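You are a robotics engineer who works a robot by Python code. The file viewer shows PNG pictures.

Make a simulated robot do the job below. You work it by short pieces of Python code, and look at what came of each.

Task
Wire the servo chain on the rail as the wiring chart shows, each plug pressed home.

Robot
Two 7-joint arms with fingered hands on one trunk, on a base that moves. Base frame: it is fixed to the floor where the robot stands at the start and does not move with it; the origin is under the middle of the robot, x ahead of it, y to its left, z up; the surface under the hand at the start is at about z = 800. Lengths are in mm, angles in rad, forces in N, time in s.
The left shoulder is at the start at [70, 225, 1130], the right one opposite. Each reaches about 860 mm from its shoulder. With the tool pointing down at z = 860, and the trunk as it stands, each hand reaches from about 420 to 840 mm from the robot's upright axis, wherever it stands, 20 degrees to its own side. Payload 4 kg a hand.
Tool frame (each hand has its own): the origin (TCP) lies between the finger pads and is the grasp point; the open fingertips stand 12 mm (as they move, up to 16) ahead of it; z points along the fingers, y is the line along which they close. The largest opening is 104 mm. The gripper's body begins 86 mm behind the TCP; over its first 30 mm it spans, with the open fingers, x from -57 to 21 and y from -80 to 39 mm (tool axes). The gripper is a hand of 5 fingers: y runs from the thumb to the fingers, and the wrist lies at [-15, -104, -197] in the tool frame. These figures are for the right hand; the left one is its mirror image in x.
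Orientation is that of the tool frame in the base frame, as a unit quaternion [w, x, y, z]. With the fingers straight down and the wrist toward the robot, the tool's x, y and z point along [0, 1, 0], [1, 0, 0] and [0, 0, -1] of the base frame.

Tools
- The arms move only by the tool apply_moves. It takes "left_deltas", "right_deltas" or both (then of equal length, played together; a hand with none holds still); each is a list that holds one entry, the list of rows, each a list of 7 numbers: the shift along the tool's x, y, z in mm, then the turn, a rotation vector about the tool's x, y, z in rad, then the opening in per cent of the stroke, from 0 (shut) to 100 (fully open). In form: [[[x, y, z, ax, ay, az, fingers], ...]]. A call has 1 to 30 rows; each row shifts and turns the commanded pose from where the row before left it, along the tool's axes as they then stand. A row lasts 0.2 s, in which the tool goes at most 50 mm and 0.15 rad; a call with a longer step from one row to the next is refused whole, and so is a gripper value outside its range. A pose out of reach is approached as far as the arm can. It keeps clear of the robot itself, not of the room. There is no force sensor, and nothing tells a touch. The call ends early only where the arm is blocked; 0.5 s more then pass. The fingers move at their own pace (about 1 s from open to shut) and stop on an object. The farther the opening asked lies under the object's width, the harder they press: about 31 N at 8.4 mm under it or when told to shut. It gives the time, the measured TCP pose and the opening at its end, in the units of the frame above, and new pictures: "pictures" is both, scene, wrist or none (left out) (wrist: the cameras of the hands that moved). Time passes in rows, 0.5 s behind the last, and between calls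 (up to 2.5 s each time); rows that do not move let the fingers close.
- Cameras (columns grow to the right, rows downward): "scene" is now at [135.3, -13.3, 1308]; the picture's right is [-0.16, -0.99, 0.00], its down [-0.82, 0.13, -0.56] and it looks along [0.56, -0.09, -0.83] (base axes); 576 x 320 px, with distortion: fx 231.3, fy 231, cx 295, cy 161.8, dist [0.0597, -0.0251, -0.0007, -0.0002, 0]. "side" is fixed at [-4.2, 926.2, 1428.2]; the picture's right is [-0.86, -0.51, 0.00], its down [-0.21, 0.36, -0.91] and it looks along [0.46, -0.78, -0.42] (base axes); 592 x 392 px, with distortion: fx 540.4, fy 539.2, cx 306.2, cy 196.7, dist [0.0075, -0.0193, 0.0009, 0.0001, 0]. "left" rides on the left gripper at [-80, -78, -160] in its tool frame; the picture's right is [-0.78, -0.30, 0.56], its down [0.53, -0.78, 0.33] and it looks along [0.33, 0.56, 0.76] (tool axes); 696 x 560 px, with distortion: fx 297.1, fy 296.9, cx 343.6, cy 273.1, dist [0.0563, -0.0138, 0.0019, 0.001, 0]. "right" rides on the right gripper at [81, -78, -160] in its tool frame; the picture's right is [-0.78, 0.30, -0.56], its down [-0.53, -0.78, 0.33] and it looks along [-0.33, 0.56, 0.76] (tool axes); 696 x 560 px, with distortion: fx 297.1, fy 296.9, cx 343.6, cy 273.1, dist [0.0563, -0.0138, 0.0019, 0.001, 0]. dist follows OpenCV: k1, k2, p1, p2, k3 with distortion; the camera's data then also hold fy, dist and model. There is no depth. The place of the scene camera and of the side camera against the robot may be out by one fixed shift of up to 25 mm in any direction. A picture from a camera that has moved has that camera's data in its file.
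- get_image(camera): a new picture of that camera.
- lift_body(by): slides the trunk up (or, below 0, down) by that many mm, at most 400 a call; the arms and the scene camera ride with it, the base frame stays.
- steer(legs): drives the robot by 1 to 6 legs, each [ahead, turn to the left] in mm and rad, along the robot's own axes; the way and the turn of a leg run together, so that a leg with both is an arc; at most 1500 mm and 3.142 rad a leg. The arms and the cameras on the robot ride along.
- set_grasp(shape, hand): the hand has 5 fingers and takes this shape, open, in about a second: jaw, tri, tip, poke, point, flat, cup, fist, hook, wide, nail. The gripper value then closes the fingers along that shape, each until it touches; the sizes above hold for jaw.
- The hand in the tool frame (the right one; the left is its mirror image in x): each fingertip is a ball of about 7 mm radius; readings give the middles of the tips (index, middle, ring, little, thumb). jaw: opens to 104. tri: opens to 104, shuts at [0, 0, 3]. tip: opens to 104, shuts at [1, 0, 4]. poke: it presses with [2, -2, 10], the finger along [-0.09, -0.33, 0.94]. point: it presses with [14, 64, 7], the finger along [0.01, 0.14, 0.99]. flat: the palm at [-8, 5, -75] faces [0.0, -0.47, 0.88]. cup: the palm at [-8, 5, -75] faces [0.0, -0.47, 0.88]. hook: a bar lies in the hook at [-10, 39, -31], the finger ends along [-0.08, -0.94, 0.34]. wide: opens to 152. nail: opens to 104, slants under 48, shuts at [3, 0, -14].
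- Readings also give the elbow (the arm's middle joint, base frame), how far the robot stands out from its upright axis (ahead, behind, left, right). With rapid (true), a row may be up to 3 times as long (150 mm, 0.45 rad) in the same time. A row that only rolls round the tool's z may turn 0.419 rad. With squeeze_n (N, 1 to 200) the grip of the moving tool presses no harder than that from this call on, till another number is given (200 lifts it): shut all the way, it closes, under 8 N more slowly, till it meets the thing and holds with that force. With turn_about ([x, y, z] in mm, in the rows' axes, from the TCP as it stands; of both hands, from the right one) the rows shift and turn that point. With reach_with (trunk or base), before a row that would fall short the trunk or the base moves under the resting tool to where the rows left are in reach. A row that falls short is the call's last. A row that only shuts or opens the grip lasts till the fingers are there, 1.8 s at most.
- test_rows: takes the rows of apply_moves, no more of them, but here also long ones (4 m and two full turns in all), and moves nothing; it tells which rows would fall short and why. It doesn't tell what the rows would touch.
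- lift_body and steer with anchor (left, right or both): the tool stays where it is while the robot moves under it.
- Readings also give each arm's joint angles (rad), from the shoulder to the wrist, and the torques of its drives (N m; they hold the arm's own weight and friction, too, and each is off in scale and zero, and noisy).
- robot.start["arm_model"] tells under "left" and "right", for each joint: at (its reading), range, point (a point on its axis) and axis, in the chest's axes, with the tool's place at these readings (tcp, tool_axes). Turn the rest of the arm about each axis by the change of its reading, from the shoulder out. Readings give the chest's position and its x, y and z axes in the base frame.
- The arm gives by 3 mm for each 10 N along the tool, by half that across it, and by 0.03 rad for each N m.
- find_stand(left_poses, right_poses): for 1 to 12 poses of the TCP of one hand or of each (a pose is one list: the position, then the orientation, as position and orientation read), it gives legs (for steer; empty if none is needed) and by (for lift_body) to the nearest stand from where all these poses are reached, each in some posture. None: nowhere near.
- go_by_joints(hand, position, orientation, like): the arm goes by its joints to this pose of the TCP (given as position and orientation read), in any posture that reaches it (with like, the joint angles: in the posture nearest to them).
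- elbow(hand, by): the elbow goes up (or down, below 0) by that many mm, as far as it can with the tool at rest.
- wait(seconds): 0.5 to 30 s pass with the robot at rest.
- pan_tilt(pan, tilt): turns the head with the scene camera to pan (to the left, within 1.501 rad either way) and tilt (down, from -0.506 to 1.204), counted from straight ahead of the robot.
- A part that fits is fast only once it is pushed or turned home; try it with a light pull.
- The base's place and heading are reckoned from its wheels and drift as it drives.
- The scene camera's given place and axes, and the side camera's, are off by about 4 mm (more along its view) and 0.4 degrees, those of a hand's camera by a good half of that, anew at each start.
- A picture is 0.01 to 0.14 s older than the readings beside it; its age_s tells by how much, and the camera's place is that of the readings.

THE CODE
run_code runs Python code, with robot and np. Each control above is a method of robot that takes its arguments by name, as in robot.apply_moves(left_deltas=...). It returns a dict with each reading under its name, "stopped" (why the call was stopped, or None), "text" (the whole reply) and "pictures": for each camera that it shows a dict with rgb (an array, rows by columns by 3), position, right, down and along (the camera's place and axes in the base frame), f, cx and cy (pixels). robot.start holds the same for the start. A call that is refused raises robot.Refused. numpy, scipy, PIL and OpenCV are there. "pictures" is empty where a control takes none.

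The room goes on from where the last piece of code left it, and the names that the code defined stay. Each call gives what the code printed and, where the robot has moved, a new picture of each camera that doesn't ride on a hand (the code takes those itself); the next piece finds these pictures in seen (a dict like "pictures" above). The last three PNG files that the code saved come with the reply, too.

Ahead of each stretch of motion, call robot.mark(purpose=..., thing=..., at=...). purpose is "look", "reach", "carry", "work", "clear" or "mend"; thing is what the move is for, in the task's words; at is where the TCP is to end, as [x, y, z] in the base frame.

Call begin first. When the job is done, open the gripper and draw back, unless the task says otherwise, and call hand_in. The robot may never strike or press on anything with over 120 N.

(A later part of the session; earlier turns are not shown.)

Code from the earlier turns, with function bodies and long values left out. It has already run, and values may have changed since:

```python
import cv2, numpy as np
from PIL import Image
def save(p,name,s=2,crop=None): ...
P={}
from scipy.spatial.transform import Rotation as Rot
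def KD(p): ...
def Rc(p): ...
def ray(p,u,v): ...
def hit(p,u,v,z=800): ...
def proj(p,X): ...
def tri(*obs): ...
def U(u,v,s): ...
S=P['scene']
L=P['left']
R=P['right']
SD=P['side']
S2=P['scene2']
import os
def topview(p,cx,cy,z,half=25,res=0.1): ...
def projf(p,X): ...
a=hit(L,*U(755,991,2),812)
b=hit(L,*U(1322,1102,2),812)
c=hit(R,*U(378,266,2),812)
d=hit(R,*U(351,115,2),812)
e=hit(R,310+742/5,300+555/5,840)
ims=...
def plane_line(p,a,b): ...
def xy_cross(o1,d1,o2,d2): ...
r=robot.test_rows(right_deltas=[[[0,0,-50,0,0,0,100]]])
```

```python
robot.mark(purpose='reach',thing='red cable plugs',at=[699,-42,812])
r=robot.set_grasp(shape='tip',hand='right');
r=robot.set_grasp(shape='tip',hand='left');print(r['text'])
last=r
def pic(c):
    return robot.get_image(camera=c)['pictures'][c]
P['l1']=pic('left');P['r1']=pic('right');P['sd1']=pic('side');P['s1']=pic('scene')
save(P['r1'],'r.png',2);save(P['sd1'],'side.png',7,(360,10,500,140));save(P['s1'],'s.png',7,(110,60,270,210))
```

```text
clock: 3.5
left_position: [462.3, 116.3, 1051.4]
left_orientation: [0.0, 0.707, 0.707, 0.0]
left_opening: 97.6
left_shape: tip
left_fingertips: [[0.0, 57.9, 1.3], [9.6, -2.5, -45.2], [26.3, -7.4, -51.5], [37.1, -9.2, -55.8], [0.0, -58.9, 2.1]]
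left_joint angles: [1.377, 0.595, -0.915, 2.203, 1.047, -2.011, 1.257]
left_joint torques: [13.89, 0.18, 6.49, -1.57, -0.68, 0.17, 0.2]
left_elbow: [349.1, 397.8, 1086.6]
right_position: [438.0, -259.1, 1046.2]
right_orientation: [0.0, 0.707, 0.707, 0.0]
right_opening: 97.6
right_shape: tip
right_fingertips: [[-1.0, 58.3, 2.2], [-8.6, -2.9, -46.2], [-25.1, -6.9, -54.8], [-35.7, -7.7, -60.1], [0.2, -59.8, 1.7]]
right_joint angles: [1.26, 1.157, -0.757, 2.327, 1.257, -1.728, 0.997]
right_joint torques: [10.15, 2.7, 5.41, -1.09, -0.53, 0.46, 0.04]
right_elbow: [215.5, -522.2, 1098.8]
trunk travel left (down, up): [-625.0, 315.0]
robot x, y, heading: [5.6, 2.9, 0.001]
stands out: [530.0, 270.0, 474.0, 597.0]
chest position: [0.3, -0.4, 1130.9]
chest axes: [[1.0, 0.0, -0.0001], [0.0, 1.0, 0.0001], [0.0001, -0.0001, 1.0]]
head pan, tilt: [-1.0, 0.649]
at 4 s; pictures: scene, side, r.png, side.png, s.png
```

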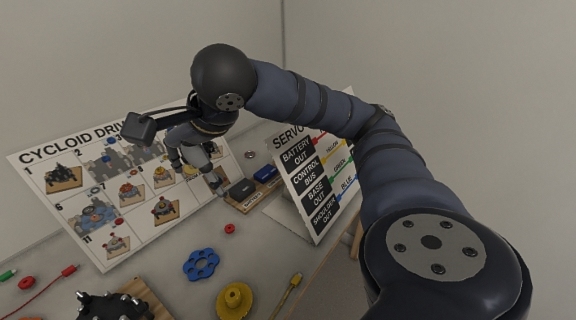

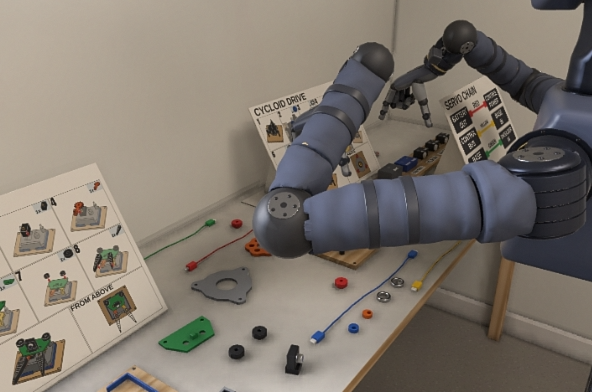

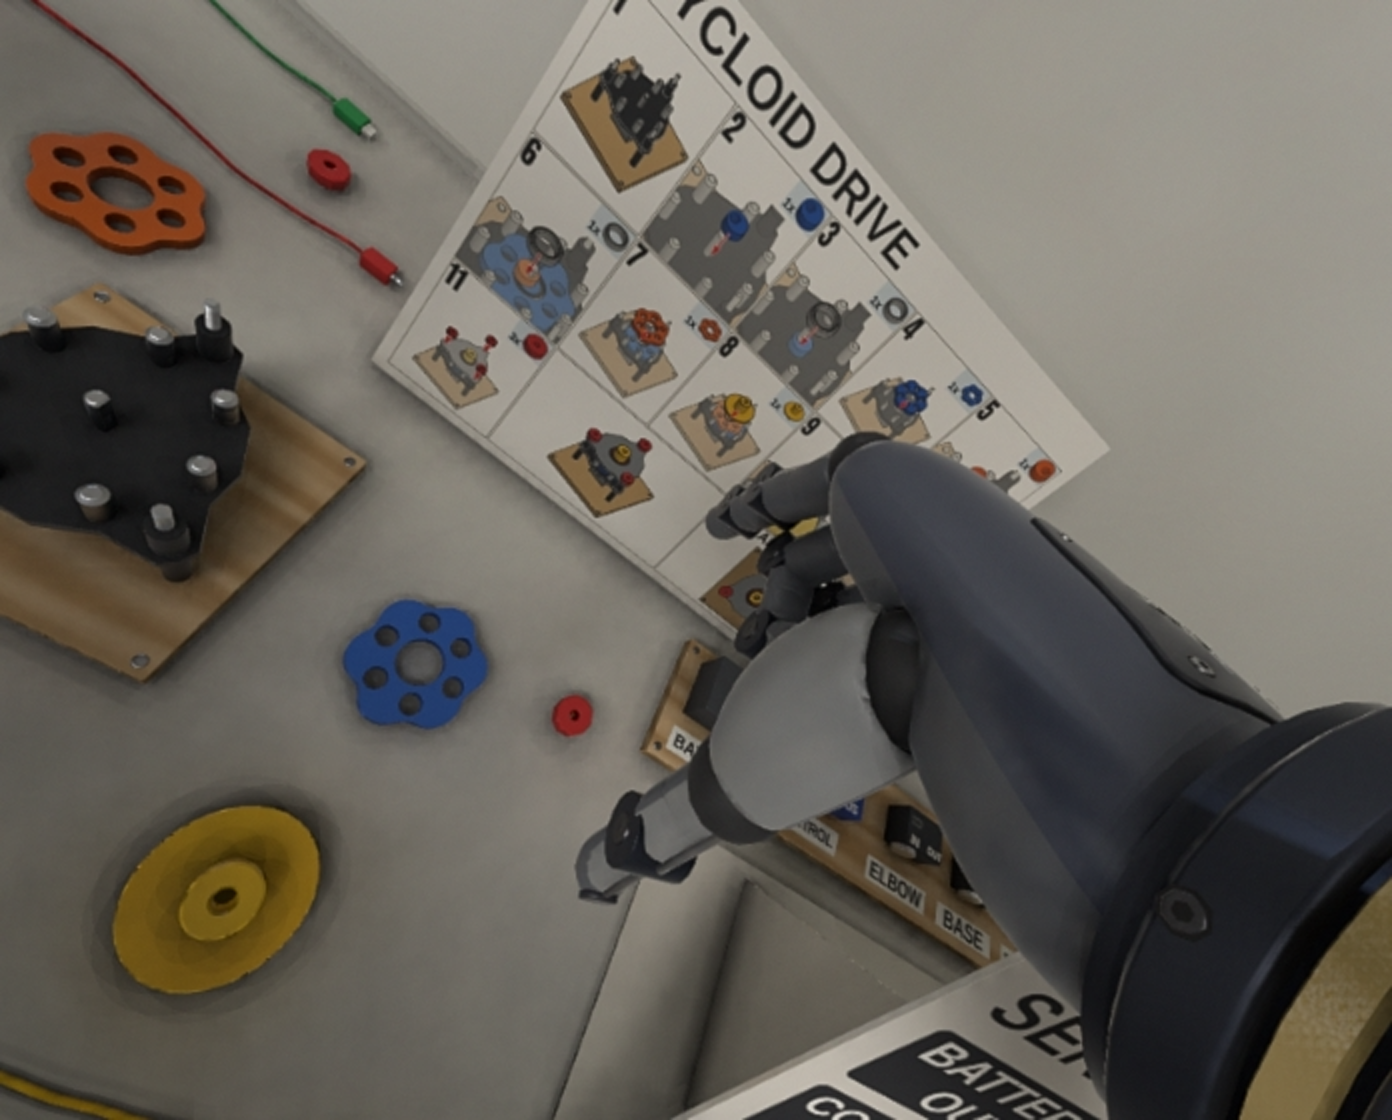

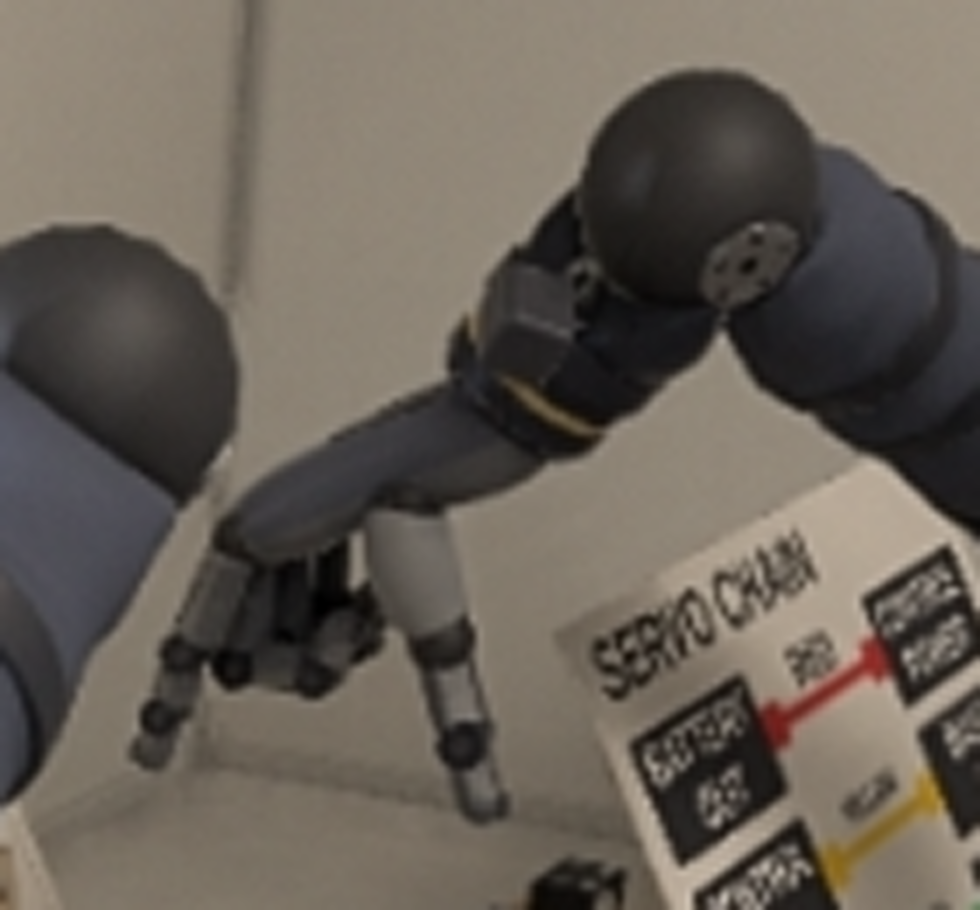

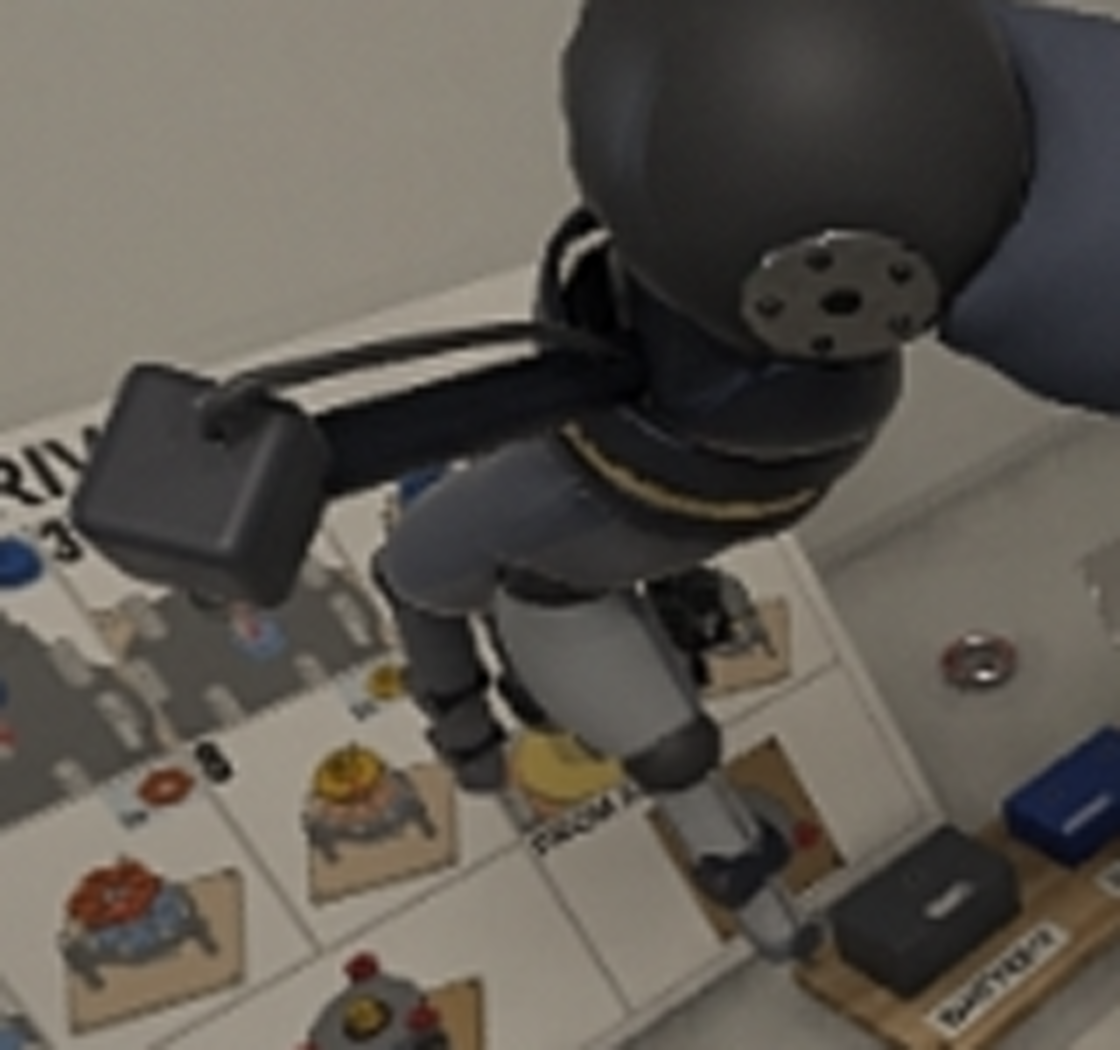

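```python
from scipy.optimize import least_squares
AM=robot.start['arm_model']
def rv(a,t=1.): return Rot.from_rotvec(np.array(a,float)*t).as_matrix()
def rod(a,t):
    K=np.array([[0,-a[2],a[1]],[a[2],0,-a[0]],[-a[1],a[0],0]]);return np.eye(3)+np.sin(t)*K+(1-np.cos(t))*K@K
MOD={}
for h in AM:
    m=AM[h];ax=np.array(m['axis']);ax/=np.linalg.norm(ax,axis=1)[:,None]
    u,s,vt=np.linalg.svd(np.array(m['tool_axes']).T)
    MOD[h]=dict(q0=np.array(m['at']),ax=ax,pt=np.array(m['point']),rg=np.array(m['range']),tcp=np.array(m['tcp']),R=u@vt)
def fk(h,q,ch):
    m=MOD[h];Rr=ch[1].copy();t=ch[0].copy();pts=[];axs=[]
    for i in range(7):
        pts.append(Rr@m['pt'][i]+t);axs.append(Rr@m['ax'][i])
        Ri=rod(m['ax'][i],q[i]-m['q0'][i]);t=t+Rr@(m['pt'][i]-Ri@m['pt'][i]);Rr=Rr@Ri
    return Rr@m['tcp']+t,Rr@m['R'],np.array(pts),np.array(axs)
def chest(x,y,th,z): return (np.array([x,y,z],float),rv([0,0,th]))
def ik(h,p,Rt,ch,q,n=60,lim=0.03):
    m=MOD[h];q=np.array(q,float)
    for it in range(n):
        pp,RR,pts,axs=fk(h,q,ch)
        e=np.r_[(p-pp)/300,Rot.from_matrix(Rt@RR.T).as_rotvec()]
        if np.linalg.norm(e)<2e-4:break
        J=np.vstack([np.cross(axs,pp-pts).T/300,axs.T]);act=np.ones(7)
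        for k in range(3):
            Ja=J*act;dq=Ja.T@np.linalg.solve(Ja@Ja.T+2e-3*np.eye(6),e)
            bad=((q<=m['rg'][:,0]+lim+1e-6)&(dq<0))|((q>=m['rg'][:,1]-lim-1e-6)&(dq>0))
            if not bad.any():break
            act[bad]=0
        dq*=min(1,0.4/max(np.abs(dq).max(),1e-9));q=np.clip(q+dq,m['rg'][:,0]+lim,m['rg'][:,1]-lim)
    return q,np.linalg.norm(e)
# obstacles as point clouds
from scipy.spatial import cKDTree
def quad(a,b,c,d,st=10):
    a,b,c,d=map(lambda v:np.array(v,float),(a,b,c,d))
    n=int(np.linalg.norm(b-a)/st)+2;k=int(np.linalg.norm(d-a)/st)+2
    s,t=np.meshgrid(np.linspace(0,1,n),np.linspace(0,1,k));s=s.reshape(-1,1);t=t.reshape(-1,1)
    return (a*(1-s)+b*s)*(1-t)+(d*(1-s)+c*s)*t
OB={'chart':np.vstack([quad((258,-405,803),(222,-830,803),(364,-840,1077),(400,-412,1077)),quad((440,-490,803),(425,-770,803),(372,-770,1070),(394,-490,1070))]),
    'cyc':quad((631,-78,803),(576,-518,803),(712,-535,1077),(765,-98,1077)),
    'grip':quad((660,352,803),(700,800,803),(835,790,1077),(795,340,1077)),
    'wallR':quad((-400,-950,600),(800,-1055,600),(800,-1055,1800),(-400,-950,1800),15),
    'wallB':quad((790,-1055,800),(915,600,800),(915,600,1800),(790,-1055,1800),15),
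    'drive':quad((420,20,875),(410,-120,875),(545,-110,875),(555,25,875))}
OBT={k:cKDTree(v) for k,v in OB.items()}
def seg(a,b,r0,r1,n):
    t=np.linspace(0,1,n)[:,None];return np.hstack([np.array(a)*(1-t)+np.array(b)*t,r0*(1-t)+r1*t])
HS=np.vstack([seg((-15,-104,-197),(-15,-50,-125),43,42,4),seg((2,-35,-108),(2,22,-72),22,18,4),seg((-35,-35,-108),(-38,18,-72),22,18,4),
  seg((81,-80,-168),(0,-90,-180),26,12,4),seg((0,-14,3),(2,-34,-75),8,18,5),seg((0,14,3),(6,34,-40),8,11,4),seg((6,34,-40),(8,22,-72),11,13,2),
  seg((-10,28,-35),(-45,22,-45),11,11,3),seg((-10,5,-36),(-42,0,-48),10,10,3)])
def hand_spheres(h,p,Rt):
    s=HS.copy()
    if h=='left':s[:,0]*=-1
    s[:,:3]=s[:,:3]@Rt.T+p;return s
def arm_spheres(h,q,ch):
    p,Rt,pts,_=fk(h,q,ch)
    return np.vstack([seg(pts[1],pts[3],68,50,8),seg(pts[3],pts[5],50,42,8),hand_spheres(h,p,Rt)])
def clear(s):
    return {k:float((t.query(s[:,:3])[0]-s[:,3]).min()) for k,t in OBT.items()}
def minclear(s):
    c=clear(s);k=min(c,key=c.get);return round(c[k]),k
def ssd(a,b): return float((np.linalg.norm(a[:,None,:3]-b[None,:,:3],axis=2)-a[:,None,3]-b[None,:,3]).min())
rng=np.random.default_rng(0)
def sols(h,p,Rt,ch,N=25):
    m=MOD[h];out=[]
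    for i in range(N):
        q0=m['q0']+rng.normal(0,1,7)*np.array([.6,.6,.8,.5,1.5,.8,2]);q0=np.clip(q0,m['rg'][:,0]+.1,m['rg'][:,1]-.1)
        q,e=ik(h,np.array(p,float),Rt,ch,q0,40)
        if e<1e-3:
            mg=np.minimum(q-m['rg'][:,0],m['rg'][:,1]-q).min();out.append((minclear(arm_spheres(h,q,ch)),round(mg,2),q,fk(h,q,ch)[2][3]))
    return out
def show(o,k=3):
    o=sorted(o,key=lambda s:-min(s[0][0],60)-min(s[1],.4)*100)
    print('  n',len(o))
    for s in o[:k]:print('  ',s[0],s[1],np.round(s[2],2).tolist(),s[3])
TH=-0.085
def ori(yaw,lean=0.):
    # yaw: direction of tool y (thumb->fingers) in plan, deg, table frame ; lean: about tool y, deg (+ = hand body toward tool +x)
    R0=np.array([[0,1,0],[1,0,0],[0,0,-1.]]).T
    return rv([0,0,np.radians(yaw)+TH])@R0@rv([0,-np.radians(lean),0])
print(ori(0,30).round(2).tolist())
for bx,by,bz in [(40,-380,1300)]:
    ch=chest(bx,by,TH,bz)
    for n,h,p,Rt in [('shoOUT','right',(502,-850,865),ori(180,-20)),('shoOUT0','right',(502,-850,865),ori(180,10)),('bus','right',(530,-565,865),ori(180,-20)),('pwr','right',(535,-530,865),ori(90,-20)),
       ('take','right',(560,-620,1010),ori(90,-20)),('present','left',(560,-620,1000),ori(0,80)),('bat','left',(545,-450,865),ori(0,45)),('yelL','left',(279,38,812),ori(0,0)),('blueL','left',(367,272,812),ori(0,0))]:
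        print(n);show(sols(h,p,Rt,ch))
```

```text
[[0.07, 1.0, -0.04], [0.86, -0.08, -0.5], [-0.5, 0.0, -0.87]]
shoOUT
  n 20
   (57, 'chart') 0.23 [1.29, 0.56, -2.01, 0.8, 1.69, -1.7, -2.77] [ 351.3 -793.1 1211.9]
   (44, 'chart') 0.23 [1.22, 0.58, -1.81, 0.8, 1.53, -1.77, -2.77] [ 342.3 -797.4 1196.4]
   (68, 'chart') 0.05 [1.44, 0.45, -2.52, 0.8, -1.03, 1.52, 0.31] [ 376.  -767.6 1245.6]
shoOUT0
  n 18
   (44, 'wallR') 0.34 [1.32, 0.59, -2.2, 0.55, -0.93, 1.67, -0.21] [ 347.  -801.7 1217.6]
   (44, 'wallR') 0.3 [1.33, 0.16, 2.26, 0.55, -2.3, -1.65, 2.48] [ 394.5 -705.1 1211.6]
   (44, 'wallR') 0.3 [1.27, 0.13, 2.02, 0.55, -2.05, -1.71, 2.43] [ 392.8 -695.5 1197. ]
bus
  n 14
   (11, 'cyc') 0.24 [1.27, 0.02, -2.02, 0.67, 1.9, -1.76, -2.38] [ 403.4 -625.9 1194.4]
   (11, 'cyc') 0.23 [1.26, 0.03, -1.97, 0.67, 1.86, -1.78, -2.38] [ 402.1 -627.5 1190.9]
   (11, 'cyc') 0.21 [1.24, 0.04, -1.92, 0.67, 1.81, -1.8, -2.37] [ 400.4 -629.2 1186.6]
pwr
  n 19
   (13, 'cyc') 0.72 [1.14, 0.47, -1.62, 1.03, 2.15, -1.15, -1.18] [ 352.6 -765.7 1172.1]
   (13, 'cyc') 0.71 [1.25, 0.46, -1.86, 1.03, -0.78, 1.07, 1.89] [ 365.8 -762.2 1198.3]
   (13, 'cyc') 0.74 [1.13, 0.47, -1.6, 1.03, 2.13, -1.16, -1.17] [ 351.2 -765.7 1169.3]
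take
  n 17
   (86, 'cyc') 0.43 [1.52, 0.65, -1.86, 1.1, 2.43, -1.33, -1.22] [ 347.7 -816.8 1280.7]
   (86, 'cyc') 0.53 [1.29, 0.66, -1.41, 1.1, 2.11, -1.48, -1.09] [ 336.6 -818.6 1227.9]
   (86, 'cyc') 0.61 [1.42, 0.66, -1.66, 1.1, -0.86, 1.4, 1.99] [ 342.3 -819.9 1256.9]
present
  n 23
   (38, 'chart') 0.41 [0.69, 0.2, -1.24, 1.42, -0.41, -0.2, 2.6] [ 344.1 -133.9 1050.9]
   (38, 'chart') 0.46 [0.68, 0.19, -1.23, 1.42, -0.37, -0.2, 2.55] [ 341.9 -134.7 1048.9]
   (38, 'chart') 0.47 [0.67, 0.19, -1.22, 1.42, -0.36, -0.2, 2.53] [ 341.1 -135.  1048.2]
bat
  n 24
   (34, 'cyc') 0.87 [0.78, 0.57, -1.5, 1.65, 0.07, -0.48, 2.0] [ 345.4  -18.7 1095.5]
   (34, 'cyc') 0.64 [0.18, 0.24, -0.6, 1.64, 0.5, -0.7, 0.79] [209.3 -99.9 985.5]
   (34, 'cyc') 0.87 [0.6, 0.54, -1.25, 1.65, 0.23, -0.5, 1.66] [ 312.   -23.6 1062.1]
yelL
  n 20
   (99, 'drive') 0.47 [-0.27, 1.64, -1.22, 2.04, 2.14, 0.69, -0.67] [ 164.2  167.1 1301.3]
   (99, 'drive') 0.42 [-0.74, 0.05, 0.79, 2.04, 0.97, -1.01, -0.8] [ -78.  -112.8 1046.7]
   (99, 'drive') 0.38 [-0.66, -0.02, 0.86, 2.04, 0.95, -1.11, -0.87] [ -61.5 -137.  1030.8]
blueL
  n 14
   (223, 'drive') 0.49 [-0.67, 0.92, 0.53, 1.15, 1.8, -0.75, -1.09] [  47.1  115.1 1138.6]
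   (223, 'drive') 0.62 [-0.05, 0.5, 1.18, 1.15, 0.85, -1.38, -1.26] [ 135.9   13.  1019.5]
   (223, 'drive') 1.02 [0.04, 1.55, -1.28, 1.15, 0.7, 0.5, 0.93] [ 163.4  166.  1272.9]
at 4 s; pictures: none, as the robot has not moved
```

```python
def hity(p,u,v,y):
    o,d=ray(p,u,v);return o+d*(y-o[1])/d[1]
for uv in [(1500,745),(1530,780),(1776,845),(1776,1000),(1776,1100),(1700,250),(1745,70)]:
    print(uv,[hity(SD,*U(*uv,3),y) for y in (150,60,0)])
ch0=chest(0,0,0,1301)
for n,p,Rt in [('a',(400,-120,1200),ori(90+5,-20)),('b',(380,-120,1200),ori(140,-20)),('c',(350,-150,1200),ori(185,-20))]:
    o=sols('right',p,Rt,ch0,40);print(n)
    for s in sorted(o,key=lambda s:s[2][2]):
        if s[2][5]>0:
            sp=arm_spheres('right',s[2],ch0);print('  ',s[1],np.round(s[2],2).tolist(),s[3],round((np.linalg.norm(sp[:,:2],axis=1)+sp[:,3]).max()))
sp=arm_spheres('left',MOD['left']['q0'],ch0);print((np.linalg.norm(sp[:,:2],axis=1)+sp[:,3]).max())
```

```text
(1500, 745) [array([ 107.8,  150. , 1005.4]), array([120.8,  60. , 956.4]), array([129.5,   0. , 923.7])]
(1530, 780) [array([ 90.5, 150. , 989.8]), array([101.5,  60. , 939. ]), array([108.8,   0. , 905.1])]
(1776, 845) [array([-24.1, 150. , 989.1]), array([-26.4,  60. , 938.2]), array([-28. ,   0. , 904.3])]
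(1776, 1000) [array([-41.4, 150. , 903. ]), array([-45.7,  60. , 842.1]), array([-48.6,   0. , 801.5])]
(1776, 1100) [array([-53.3, 150. , 844. ]), array([-59. ,  60. , 776.2]), array([-62.7,   0. , 731.1])]
(1700, 250) [array([  61.4,  150. , 1267.5]), array([  69. ,   60. , 1248.8]), array([  74.1,    0. , 1236.4])]
(1745, 70) [array([  58.1,  150. , 1343. ]), array([  65.3,   60. , 1333.1]), array([  70.2,    0. , 1326.5])]
a
   0.38 [1.73, 0.88, -1.54, 1.84, -0.8, 1.32, 2.62] [ 292.2 -466.8 1338.5] 601
   0.28 [1.52, 0.86, -1.25, 1.84, -0.93, 1.44, 2.72] [ 300.5 -461.7 1294.9] 601
   0.03 [-0.69, 2.54, 0.61, 1.84, -0.12, 1.04, 2.02] [ 260.3 -403.5 1504. ] 574
b
   0.44 [2.07, 0.55, -2.02, 1.68, -0.46, 1.57, 1.82] [ 329.1 -381.6 1433.5] 572
   0.04 [1.39, 0.53, -1.08, 1.68, -0.9, 1.96, 2.3] [ 359.8 -377.9 1258.1] 572
c
   0.03 [2.52, 0.1, -2.54, 1.83, -0.28, 1.58, 0.85] [ 274.7 -247.2 1559.6] 502
   0.2 [2.4, 0.24, -2.36, 1.83, -0.41, 1.65, 1.03] [ 298.  -290.  1531.4] 502
   0.05 [1.88, 0.49, -1.7, 1.83, -0.72, 1.96, 1.53] [ 356.6 -362.9 1390.8] 559
578.676697046503
at 4 s; pictures: none, as the robot has not moved
```

```python
for bx,by,bz in [(150,-340,1300)]:
    ch=chest(bx,by,TH,bz)
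    for n,h,p,Rt in [('shoOUT','right',(502,-850,865),ori(180,-20)),('shoOUT0','right',(502,-850,865),ori(180,10)),('bus','right',(530,-565,865),ori(180,-10)),('pwr','right',(535,-530,865),ori(90,-20)),
       ('hang','right',(520,-600,980),ori(180,-20)),('hold','left',(520,-600,1250),ori(-90,0)),
       ('take','right',(560,-650,1010),ori(90,-20)),('present','left',(560,-650,1000),ori(0,80)),('present2','left',(560,-680,1000),ori(-20,80)),('bat','left',(545,-450,865),ori(0,45)),('yelL','left',(279,38,812),ori(0,0)),('blueL','left',(367,272,812),ori(0,0)),('redL','left',(712,212,812),ori(0,-45)),('greenR','left',(804,42,812),ori(0,0)),('greenL','left',(830,290,812),ori(0,0))]:
        print(n);show(sols(h,p,Rt,ch),3)
ch=chest(150,-340,TH,1150)
for n,h,p,Rt in [('redL','left',(712,212,812),ori(0,-45)),('greenR','left',(804,42,812),ori(0,0)),('greenL','left',(830,290,812),ori(0,-20))]:
        print(n);show(sols(h,p,Rt,ch),3)
```

```text
shoOUT
  n 16
   (68, 'chart') 0.41 [1.37, 0.92, -2.12, 1.33, 1.62, -1.58, -2.59] [ 385.6 -838.9 1247.7]
   (68, 'chart') 0.38 [1.3, 0.94, -2.0, 1.33, 1.56, -1.63, -2.59] [ 377.3 -842.2 1237. ]
   (68, 'chart') 0.31 [1.45, 0.89, -2.26, 1.33, 1.7, -1.52, -2.6] [ 396.4 -833.4 1260.8]
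shoOUT0
  n 4
   (44, 'wallR') 0.34 [1.43, 0.09, 2.22, 1.13, 0.86, 1.38, -1.04] [ 518.3 -641.5 1243.3]
   (28, 'chart') 0.14 [0.96, -0.03, 1.4, 1.14, -1.48, -1.87, 1.95] [ 472.2 -602.2 1114.4]
   (21, 'chart') 0.11 [0.94, -0.03, 1.36, 1.14, -1.43, -1.9, 1.95] [ 467.6 -603.3 1108.1]
bus
  n 16
   (15, 'cyc') 0.45 [1.28, 0.51, -1.91, 1.46, 1.81, -1.56, -2.15] [ 470.2 -737.8 1208.4]
   (15, 'cyc') 0.33 [1.16, 0.54, -1.72, 1.46, -1.45, 1.68, 1.01] [ 454.6 -743.5 1179.1]
   (15, 'cyc') 0.32 [1.48, 0.41, -2.24, 1.46, -1.09, 1.36, 0.92] [ 496.1 -712.4 1259.5]
pwr
  n 18
   (13, 'cyc') 0.52 [1.33, 0.77, -2.05, 1.55, 2.32, -0.82, -1.19] [ 422.2 -805.8 1232.5]
   (13, 'cyc') 0.76 [1.14, 0.81, -1.76, 1.55, 2.1, -0.94, -1.08] [ 398.3 -813.9 1196.6]
   (13, 'cyc') 0.83 [1.07, 0.82, -1.65, 1.55, 2.03, -0.99, -1.05] [ 389.8 -814.6 1183.3]
hang
  n 8
   (74, 'cyc') 0.25 [1.53, 0.6, -1.95, 1.69, 1.93, -1.75, -1.95] [ 468.  -763.3 1280.2]
   (74, 'cyc') 0.13 [1.38, 0.63, -1.75, 1.69, 1.83, -1.88, -1.91] [ 457.2 -770.9 1244.8]
   (74, 'cyc') 0.12 [1.38, 0.63, -1.74, 1.69, 1.82, -1.88, -1.91] [ 456.6 -771.1 1242.8]
hold
  n 22
   (209, 'chart') 0.34 [2.05, -0.06, -1.65, 1.45, 2.13, -0.89, -0.11] [ 525.5 -187.1 1450.9]
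   (209, 'chart') 0.33 [1.83, -0.07, -1.4, 1.45, 1.81, -1.1, -0.0] [ 549.6 -192.4 1387.4]
   (209, 'chart') 0.32 [1.82, -0.08, -1.38, 1.45, 1.8, -1.12, 0.0] [ 550.5 -193.2 1383.4]
take
  n 16
   (108, 'wallR') 0.45 [1.68, 1.03, -2.07, 1.55, 2.42, -1.22, -1.25] [ 362.9 -857.8 1310.8]
   (64, 'chart') 0.43 [0.9, 1.0, -0.95, 1.55, 1.95, -1.58, -1.0] [ 334.9 -850.9 1189. ]
   (102, 'wallR') 0.61 [1.24, 1.07, -1.45, 1.55, 2.15, -1.4, -1.09] [ 344.1 -862.8 1245.7]
present
  n 25
   (40, 'chart') 0.4 [1.01, 0.03, -1.88, 1.54, 2.46, 0.76, 0.18] [ 514.1 -154.  1120.2]
   (39, 'chart') 0.42 [0.45, 0.02, -1.23, 1.54, -0.49, -0.4, 2.4] [ 388.3 -146.3 1006.3]
   (38, 'chart') 0.42 [0.45, 0.02, -1.22, 1.54, -0.48, -0.4, 2.38] [ 385.8 -147.1 1005.1]
present2
  n 24
   (58, 'cyc') 0.4 [0.78, 0.0, -1.44, 1.29, 0.4, -0.03, 1.85] [ 471.  -160.4 1068.1]
   (58, 'cyc') 0.41 [0.79, 0.0, -1.45, 1.29, 0.08, -0.03, 2.18] [ 473.  -160.3 1070. ]
   (58, 'cyc') 0.41 [0.96, 0.0, -1.69, 1.29, 1.84, 0.17, 0.65] [ 505.2 -163.  1108.9]
bat
  n 22
   (34, 'cyc') 0.6 [-0.07, 0.19, -0.69, 1.88, 0.15, -0.73, 0.97] [236.6 -70.2 973.5]
   (34, 'cyc') 0.48 [0.92, 0.48, -1.9, 1.88, -0.29, -0.82, 2.52] [ 484.9   -6.1 1112.2]
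   (34, 'cyc') 0.64 [0.27, 0.45, -1.12, 1.88, -0.06, -0.71, 1.63] [ 338.4   -3.4 1007.9]
yelL
  n 19
   (99, 'drive') 0.4 [2.44, 1.6, 2.02, 2.12, -1.17, -1.01, 2.45] [ 254.5  207.4 1272.2]
   (99, 'drive') 0.21 [0.51, 1.53, -2.36, 2.12, -1.16, -1.06, 2.47] [ 267.9  206.2 1268.6]
   (99, 'drive') 0.1 [0.61, 1.52, -2.46, 2.12, -1.16, -1.06, 2.47] [ 270.   205.9 1268. ]
blueL
  n 18
   (223, 'drive') 0.59 [-0.36, 0.32, 1.28, 1.43, 1.05, -1.41, -1.27] [ 145.2    8.8 1011. ]
   (223, 'drive') 0.54 [-0.3, 0.3, 1.33, 1.43, 0.99, -1.47, -1.3] [ 161.     2.8 1003.8]
   (216, 'drive') 0.5 [-0.26, 0.3, 1.37, 1.43, 0.94, -1.5, -1.33] [172.1  -0.8 999.6]
redL
  n 24
   (39, 'drive') 1.22 [0.64, 1.08, -1.34, 1.28, -0.06, -0.79, 0.97] [ 368.6  150.5 1164.6]
   (39, 'drive') 1.2 [0.12, 0.8, -0.33, 1.28, -0.17, -0.74, 0.34] [ 305.7  105.4 1069.3]
   (39, 'drive') 1.23 [0.43, 1.04, -1.0, 1.28, -0.09, -0.78, 0.8] [ 347.2  145.9 1138.9]
greenR
  n 21
   (25, 'wallB') 0.99 [0.9, 0.89, -1.39, 1.02, 1.18, -0.42, 0.3] [ 435.3  107.  1164.6]
   (25, 'wallB') 0.99 [0.64, 0.81, -0.85, 1.02, 1.0, -0.6, 0.12] [ 411.2   93.2 1117.3]
   (25, 'wallB') 0.78 [0.46, 0.38, 0.15, 1.02, 0.5, -0.94, -0.4] [ 401.1  -10.8 1034.4]
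greenL
  n 0
redL
  n 22
   (39, 'drive') 0.84 [0.04, 0.88, -0.0, 1.68, 0.11, -1.06, -0.02] [289.2 129.3 940.8]
   (39, 'drive') 0.48 [1.5, 1.34, -2.09, 1.68, 0.26, -0.91, 0.86] [ 355.9  187.1 1133.7]
   (39, 'drive') 0.53 [1.46, 1.35, -2.04, 1.68, 0.26, -0.92, 0.85] [ 354.1  187.6 1130.9]
greenR
  n 24
   (25, 'wallB') 1.13 [0.87, 1.06, -0.97, 1.38, 1.07, -0.85, 0.32] [ 403.   145.3 1045.1]
   (25, 'wallB') 1.09 [0.76, 1.02, -0.79, 1.38, 1.02, -0.92, 0.27] [ 399.6  138.7 1025.1]
   (25, 'wallB') 0.6 [1.53, 1.09, -1.97, 1.38, 1.31, -0.54, 0.51] [ 429.7  147.9 1136. ]
greenL
  n 20
   (17, 'wallB') 0.55 [0.98, 0.92, -0.74, 0.59, 1.14, -0.74, -0.59] [ 441.7  117.3 1045.2]
   (17, 'wallB') 0.55 [0.91, 0.61, 0.45, 0.59, 0.23, -0.95, -0.94] [ 475.3   56.  1002.6]
   (17, 'wallB') 0.55 [1.1, 0.98, -1.15, 0.59, 1.41, -0.65, -0.55] [ 442.4  125.1 1066.8]
at 4 s; pictures: none, as the robot has not moved
```

```python
robot.mark(purpose='reach',thing='stand in reach of the cables and the rail',at=[555,-595,1236])
r=robot.lift_body(by=190);print(r['stopped'],r['right_position'],r['left_position'],r['right_elbow'])
r=robot.pan_tilt(pan=0.0,tilt=1.0)
r=robot.steer(legs=[[0,-1.153],[331,0],[0,1.068]]);print(r['text']);last=r
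P['s2']=r['pictures']['scene'];P['l2']=pic('left');P['r2']=pic('right')
save(P['s2'],'s.png',3);save(P['l2'],'l.png',2);save(P['r2'],'r.png',2)
```

```text
None [439.6, -258.1, 1235.4] [462.9, 116.8, 1240.2] [212.2, -520.1, 1290.8]
clock: 17.4
left_position: [605.9, -234.2, 1241.0]
left_orientation: [0.0, 0.739, 0.674, 0.0]
left_opening: 97.6
left_shape: tip
left_fingertips: [[0.0, 57.9, 1.3], [9.3, -3.0, -46.6], [25.3, -7.5, -54.7], [36.3, -8.6, -61.1], [0.5, -60.0, 2.1]]
left_joint angles: [1.374, 0.593, -0.913, 2.201, 1.044, -2.011, 1.255]
left_joint torques: [13.82, 0.36, 6.09, -1.6, -0.65, 0.04, 0.21]
left_elbow: [518.6, 57.3, 1277.0]
right_position: [545.3, -606.0, 1234.8]
right_orientation: [0.0, 0.739, 0.673, 0.0]
right_opening: 97.6
right_shape: tip
right_fingertips: [[-1.0, 58.3, 2.2], [-8.6, -2.9, -46.2], [-25.1, -6.9, -54.8], [-35.7, -7.7, -60.1], [0.2, -59.8, 1.7]]
right_joint angles: [1.25, 1.154, -0.747, 2.328, 1.253, -1.731, 0.995]
right_joint torques: [9.58, 3.18, 5.6, -1.15, -0.5, 0.56, 0.02]
right_elbow: [299.0, -846.5, 1287.3]
trunk travel left (down, up): [-816.0, 124.0]
robot x, y, heading: [131.2, -307.1, -0.097]
stands out: [531.0, 270.0, 473.0, 598.0]
chest position: [133.8, -306.9, 1320.2]
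chest axes: [[0.9958, -0.0916, -0.0001], [0.0916, 0.9958, 0.0006], [0.0001, -0.0006, 1.0]]
head pan, tilt: [0.002, 1.0]
at 18 s; pictures: scene, side, s.png, l.png, r.png
```

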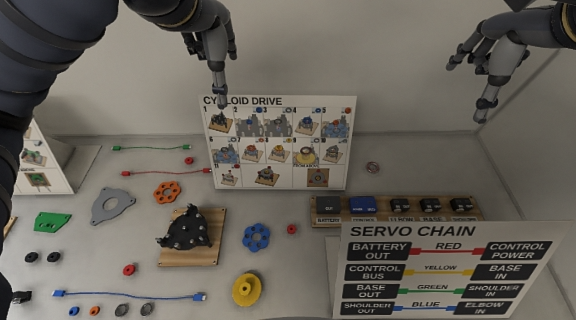

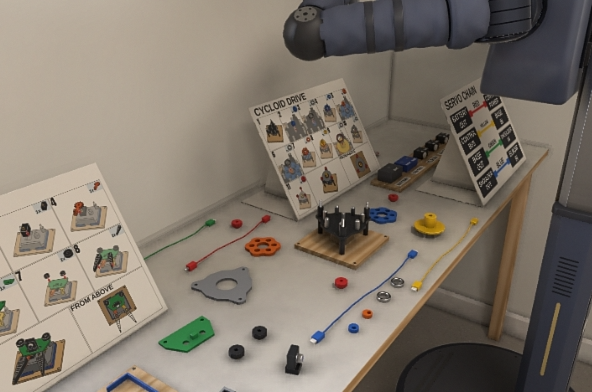

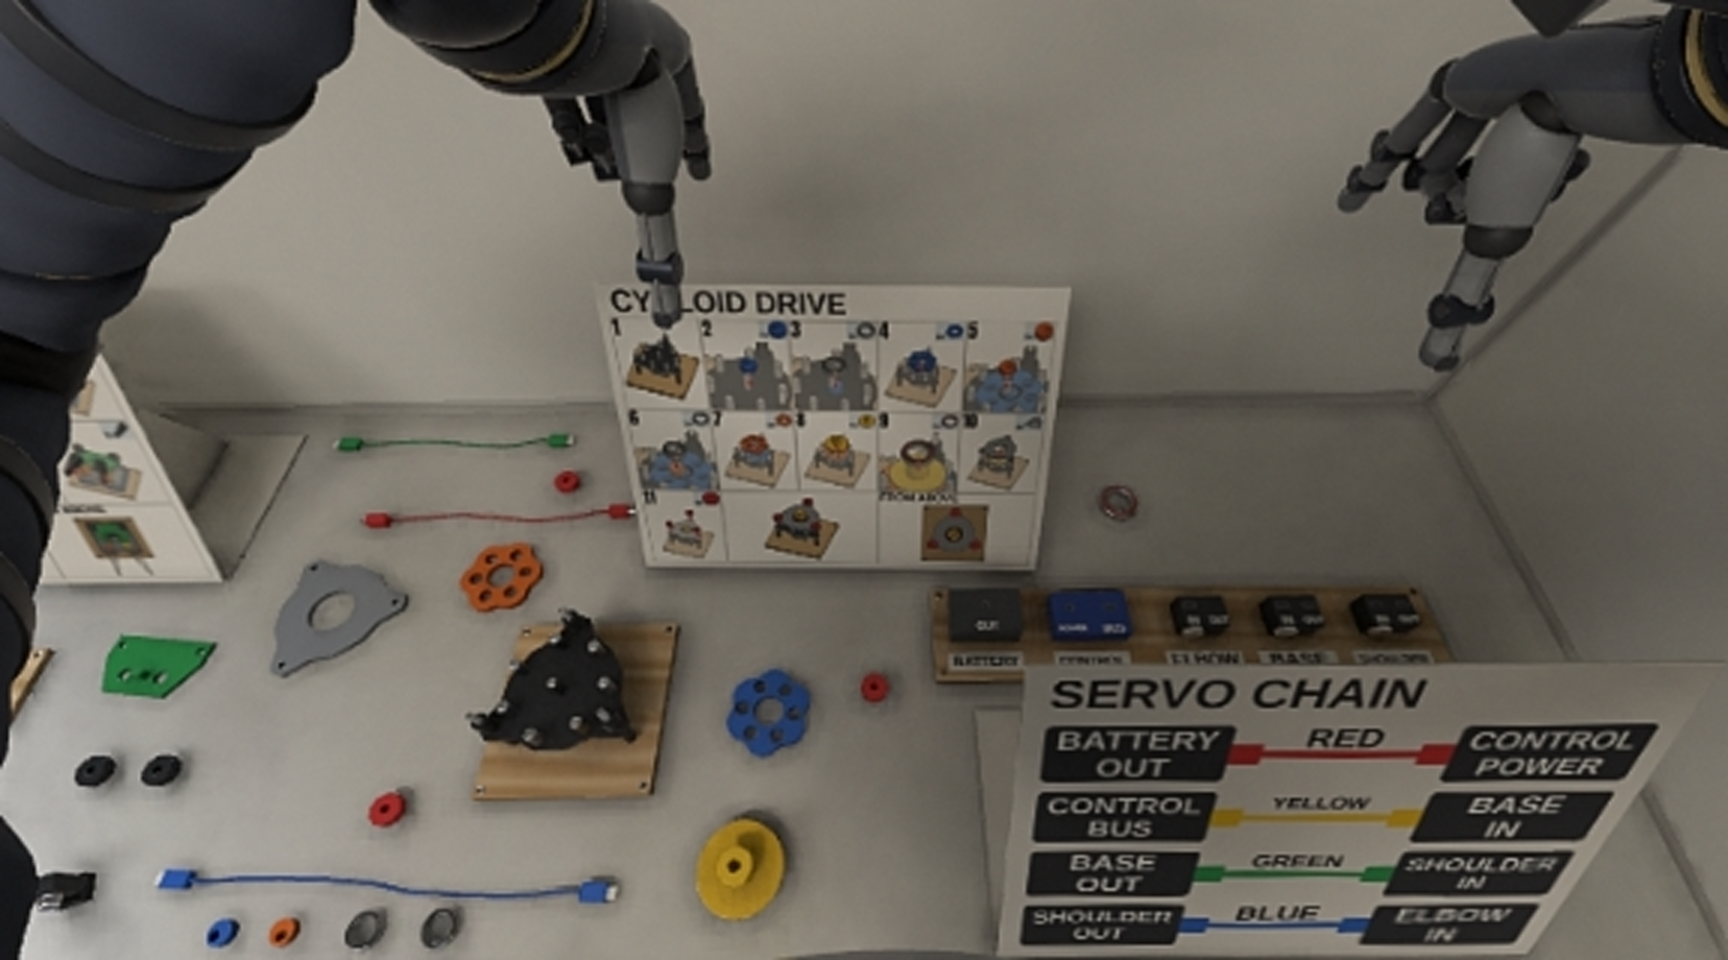

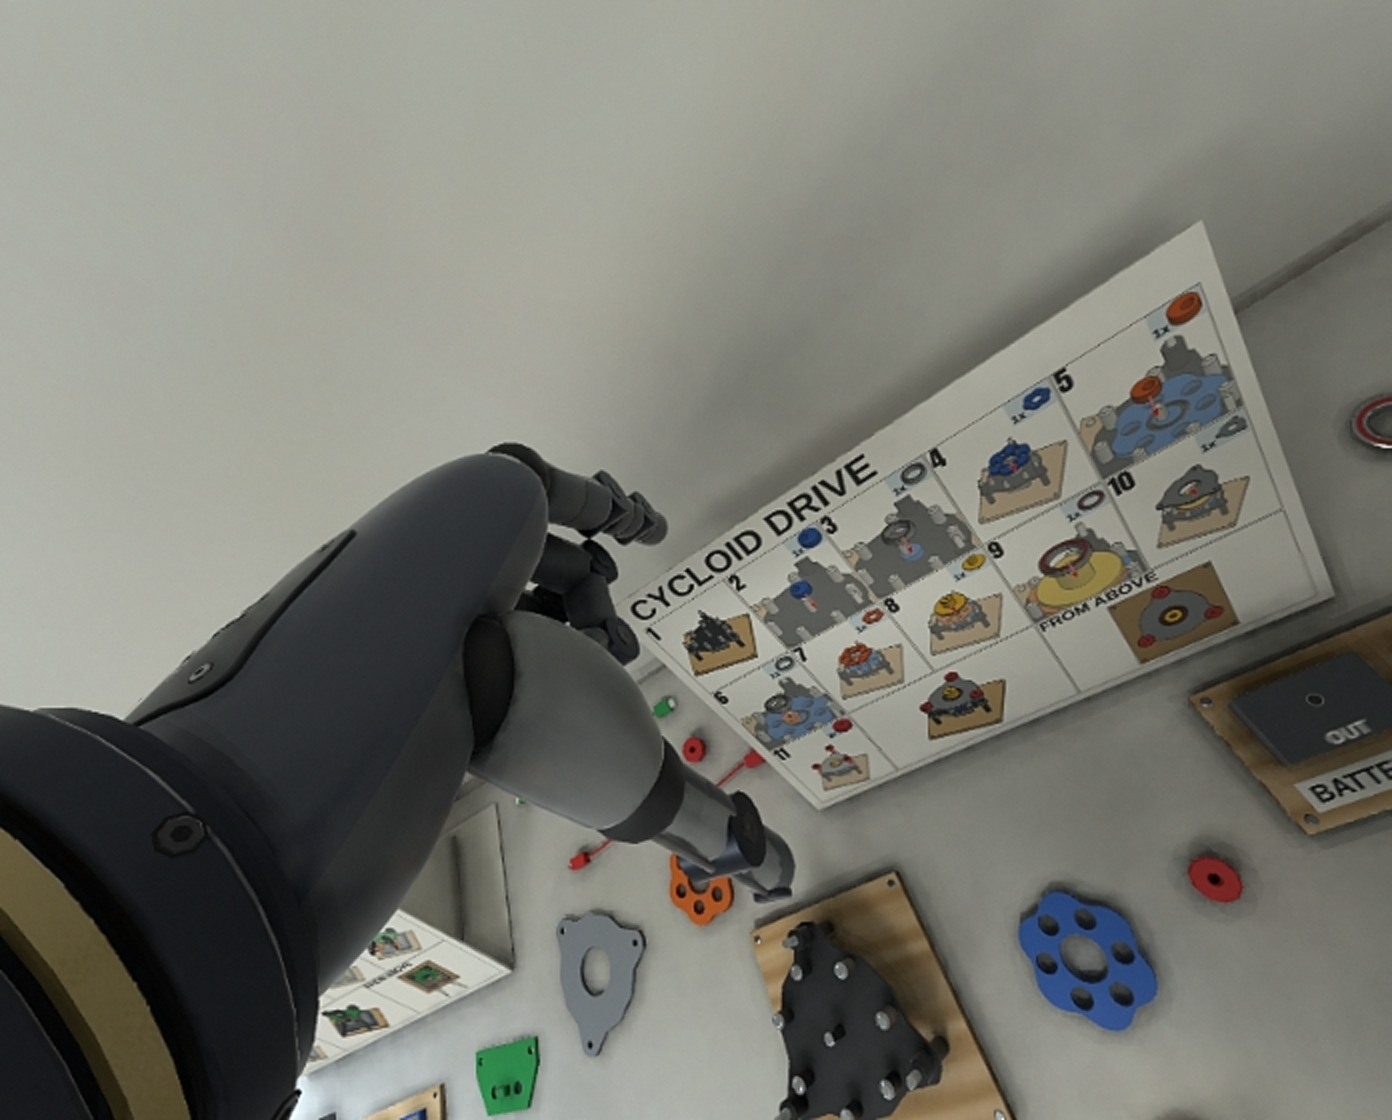

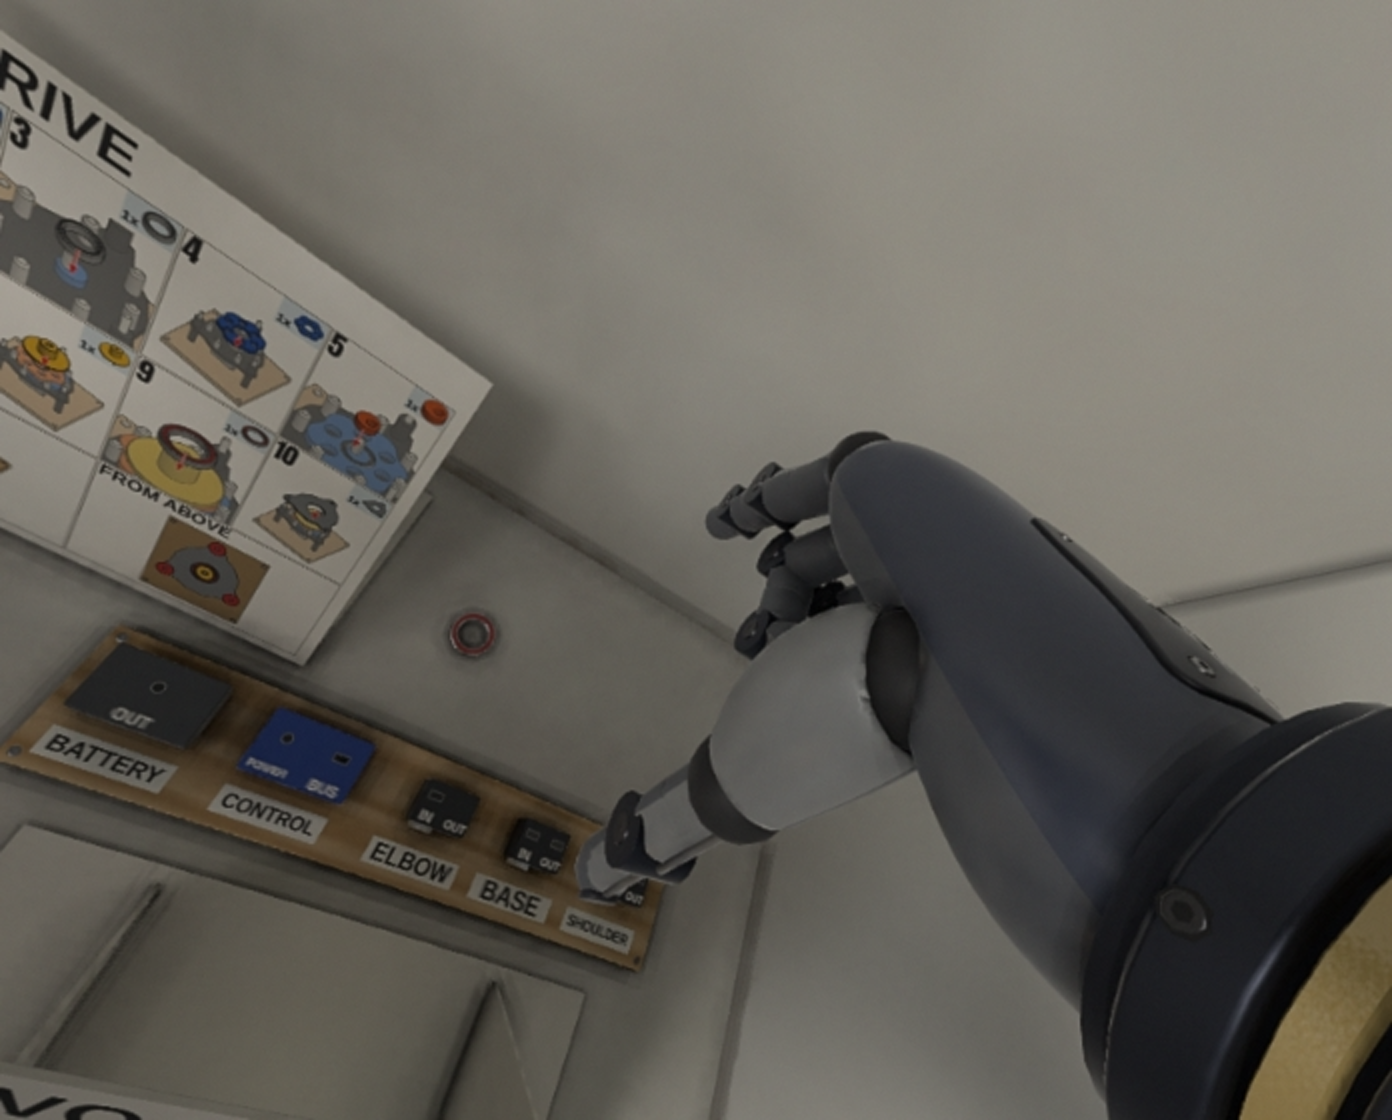

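```python
S=P['s2'];L=P['l2'];R=P['r2'];P['sd2']=pic('side');SD=P['sd2']
print('bat sock',tri((L,*U(1314,700,2)),(R,*U(157,687,2))))
print('rail BL screw',tri((L,*U(1205,702,2)),(R,*U(120,638,2))),'FL',tri((L,*U(1311,819,2)),(R,*U(15,750,2))))
print('cyc TR',tri((L,*U(1200,221,2)),(R,*U(492,384,2))),'BR',tri((L,*U(1334,594,2)),(R,*U(303,665,2))))
print('cyc BL',hit(L,*U(820,808,2),803),'TL',hit(L,*U(614,604,2),1077))
print('board screws',hit(L,*U(891,883,2),813),hit(L,*U(757,939,2),813))
for n,uv in dict(pwr=(287,738),bus=(341,758),ein=(436,796),bin=(532,835),bout=(557,845)).items(): print(n,hit(R,*U(*uv,2),838))
print('chart base',hit(R,*U(22,825,2),803),hit(R,*U(584,992,2),803),'ribs',hit(R,*U(160,885,2),803),hit(R,*U(495,982,2),803))
print('chart top',hit(R,*U(0,1063,2),1075),hit(R,*U(290,1119,2),1075),tri((S,*U(1027,667,3)),(SD,439,100)),hit(S,*U(1027,667,3),1075),hit(S,*U(1728,663,3),1075))
print('wall',hit(R,*U(770,850,2),803),hit(R,*U(715,1119,2),803),hit(R,*U(460,468,2),803),hit(R,*U(735,642,2),803))
print('redL',hit(L,*U(579,860,2),808),hit(S,*U(377,520,3),808),'greenR',hit(L,*U(664,707,2),808))
def topview2(p,c,hx,hy,z,res=0.25,th=TH,gain=1):
    n=int(2*hx/res);m=int(2*hy/res)
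    a=hx-(np.arange(n)+.5)*res;b=hy-(np.arange(m)+.5)*res
    A,B=np.meshgrid(a,b,indexing='ij');X=c[0]+A*np.cos(th)-B*np.sin(th);Y=c[1]+A*np.sin(th)+B*np.cos(th)
    uv=projf(p,np.stack([X.ravel(),Y.ravel(),np.full(n*m,z)],1)).astype(np.float32).reshape(n,m,2)
    return np.clip(cv2.remap(p['rgb'],uv[...,0],uv[...,1],cv2.INTER_CUBIC)*float(gain),0,255).astype(np.uint8)
Image.fromarray(topview2(R,(510,-640),60,260,838,0.3,gain=2)).save('t.png')
save(SD,'side.png',3)
```

```text
bat sock (array([ 536.1, -432.5,  841.9]), array([0.3, 0.3]))
rail BL screw (array([ 563.2, -391.1,  810.1]), array([0.2, 0.2])) FL (array([ 481.8, -385.5,  809.6]), array([0.2, 0.2]))
cyc TR (array([ 735.6, -516.1, 1064.4]), array([1.2, 1.2])) BR (array([ 586.5, -500.4,  804.6]), array([0.4, 0.4]))
cyc BL [630.9 -83.3 803. ] TL [ 771.1 -111.4 1077. ]
board screws [ 552.4 -113.9  813. ] [563.2  27.6 813. ]
pwr [ 529.7 -518.3  838. ]
bus [ 527.3 -558.   838. ]
ein [ 521.1 -635.9  838. ]
bin [ 514.2 -725.4  838. ]
bout [ 512.5 -750.5  838. ]
chart base [ 444.4 -412.7  803. ] [ 414.8 -831.7  803. ] ribs [ 428.1 -497.8  803. ] [ 409.6 -749.   803. ]
chart top [ 399.7 -495.  1075. ] [ 392.8 -583.8 1075. ] (array([ 397.1, -418.8, 1072.4]), array([0.9, 0.9])) [ 397.2 -418.1 1075. ] [ 364.1 -837.3 1075. ]
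wall [  573.2 -1019.9   803. ] [ 347.  -995.8  803. ] [ 823.7 -529.4  803. ] [ 789.7 -917.5  803. ]
redL [715.9 214.9 808. ] [714.6 211.4 808. ] greenR [809.8  34.7 808. ]
at 20 s; pictures: t.png, side.png
```

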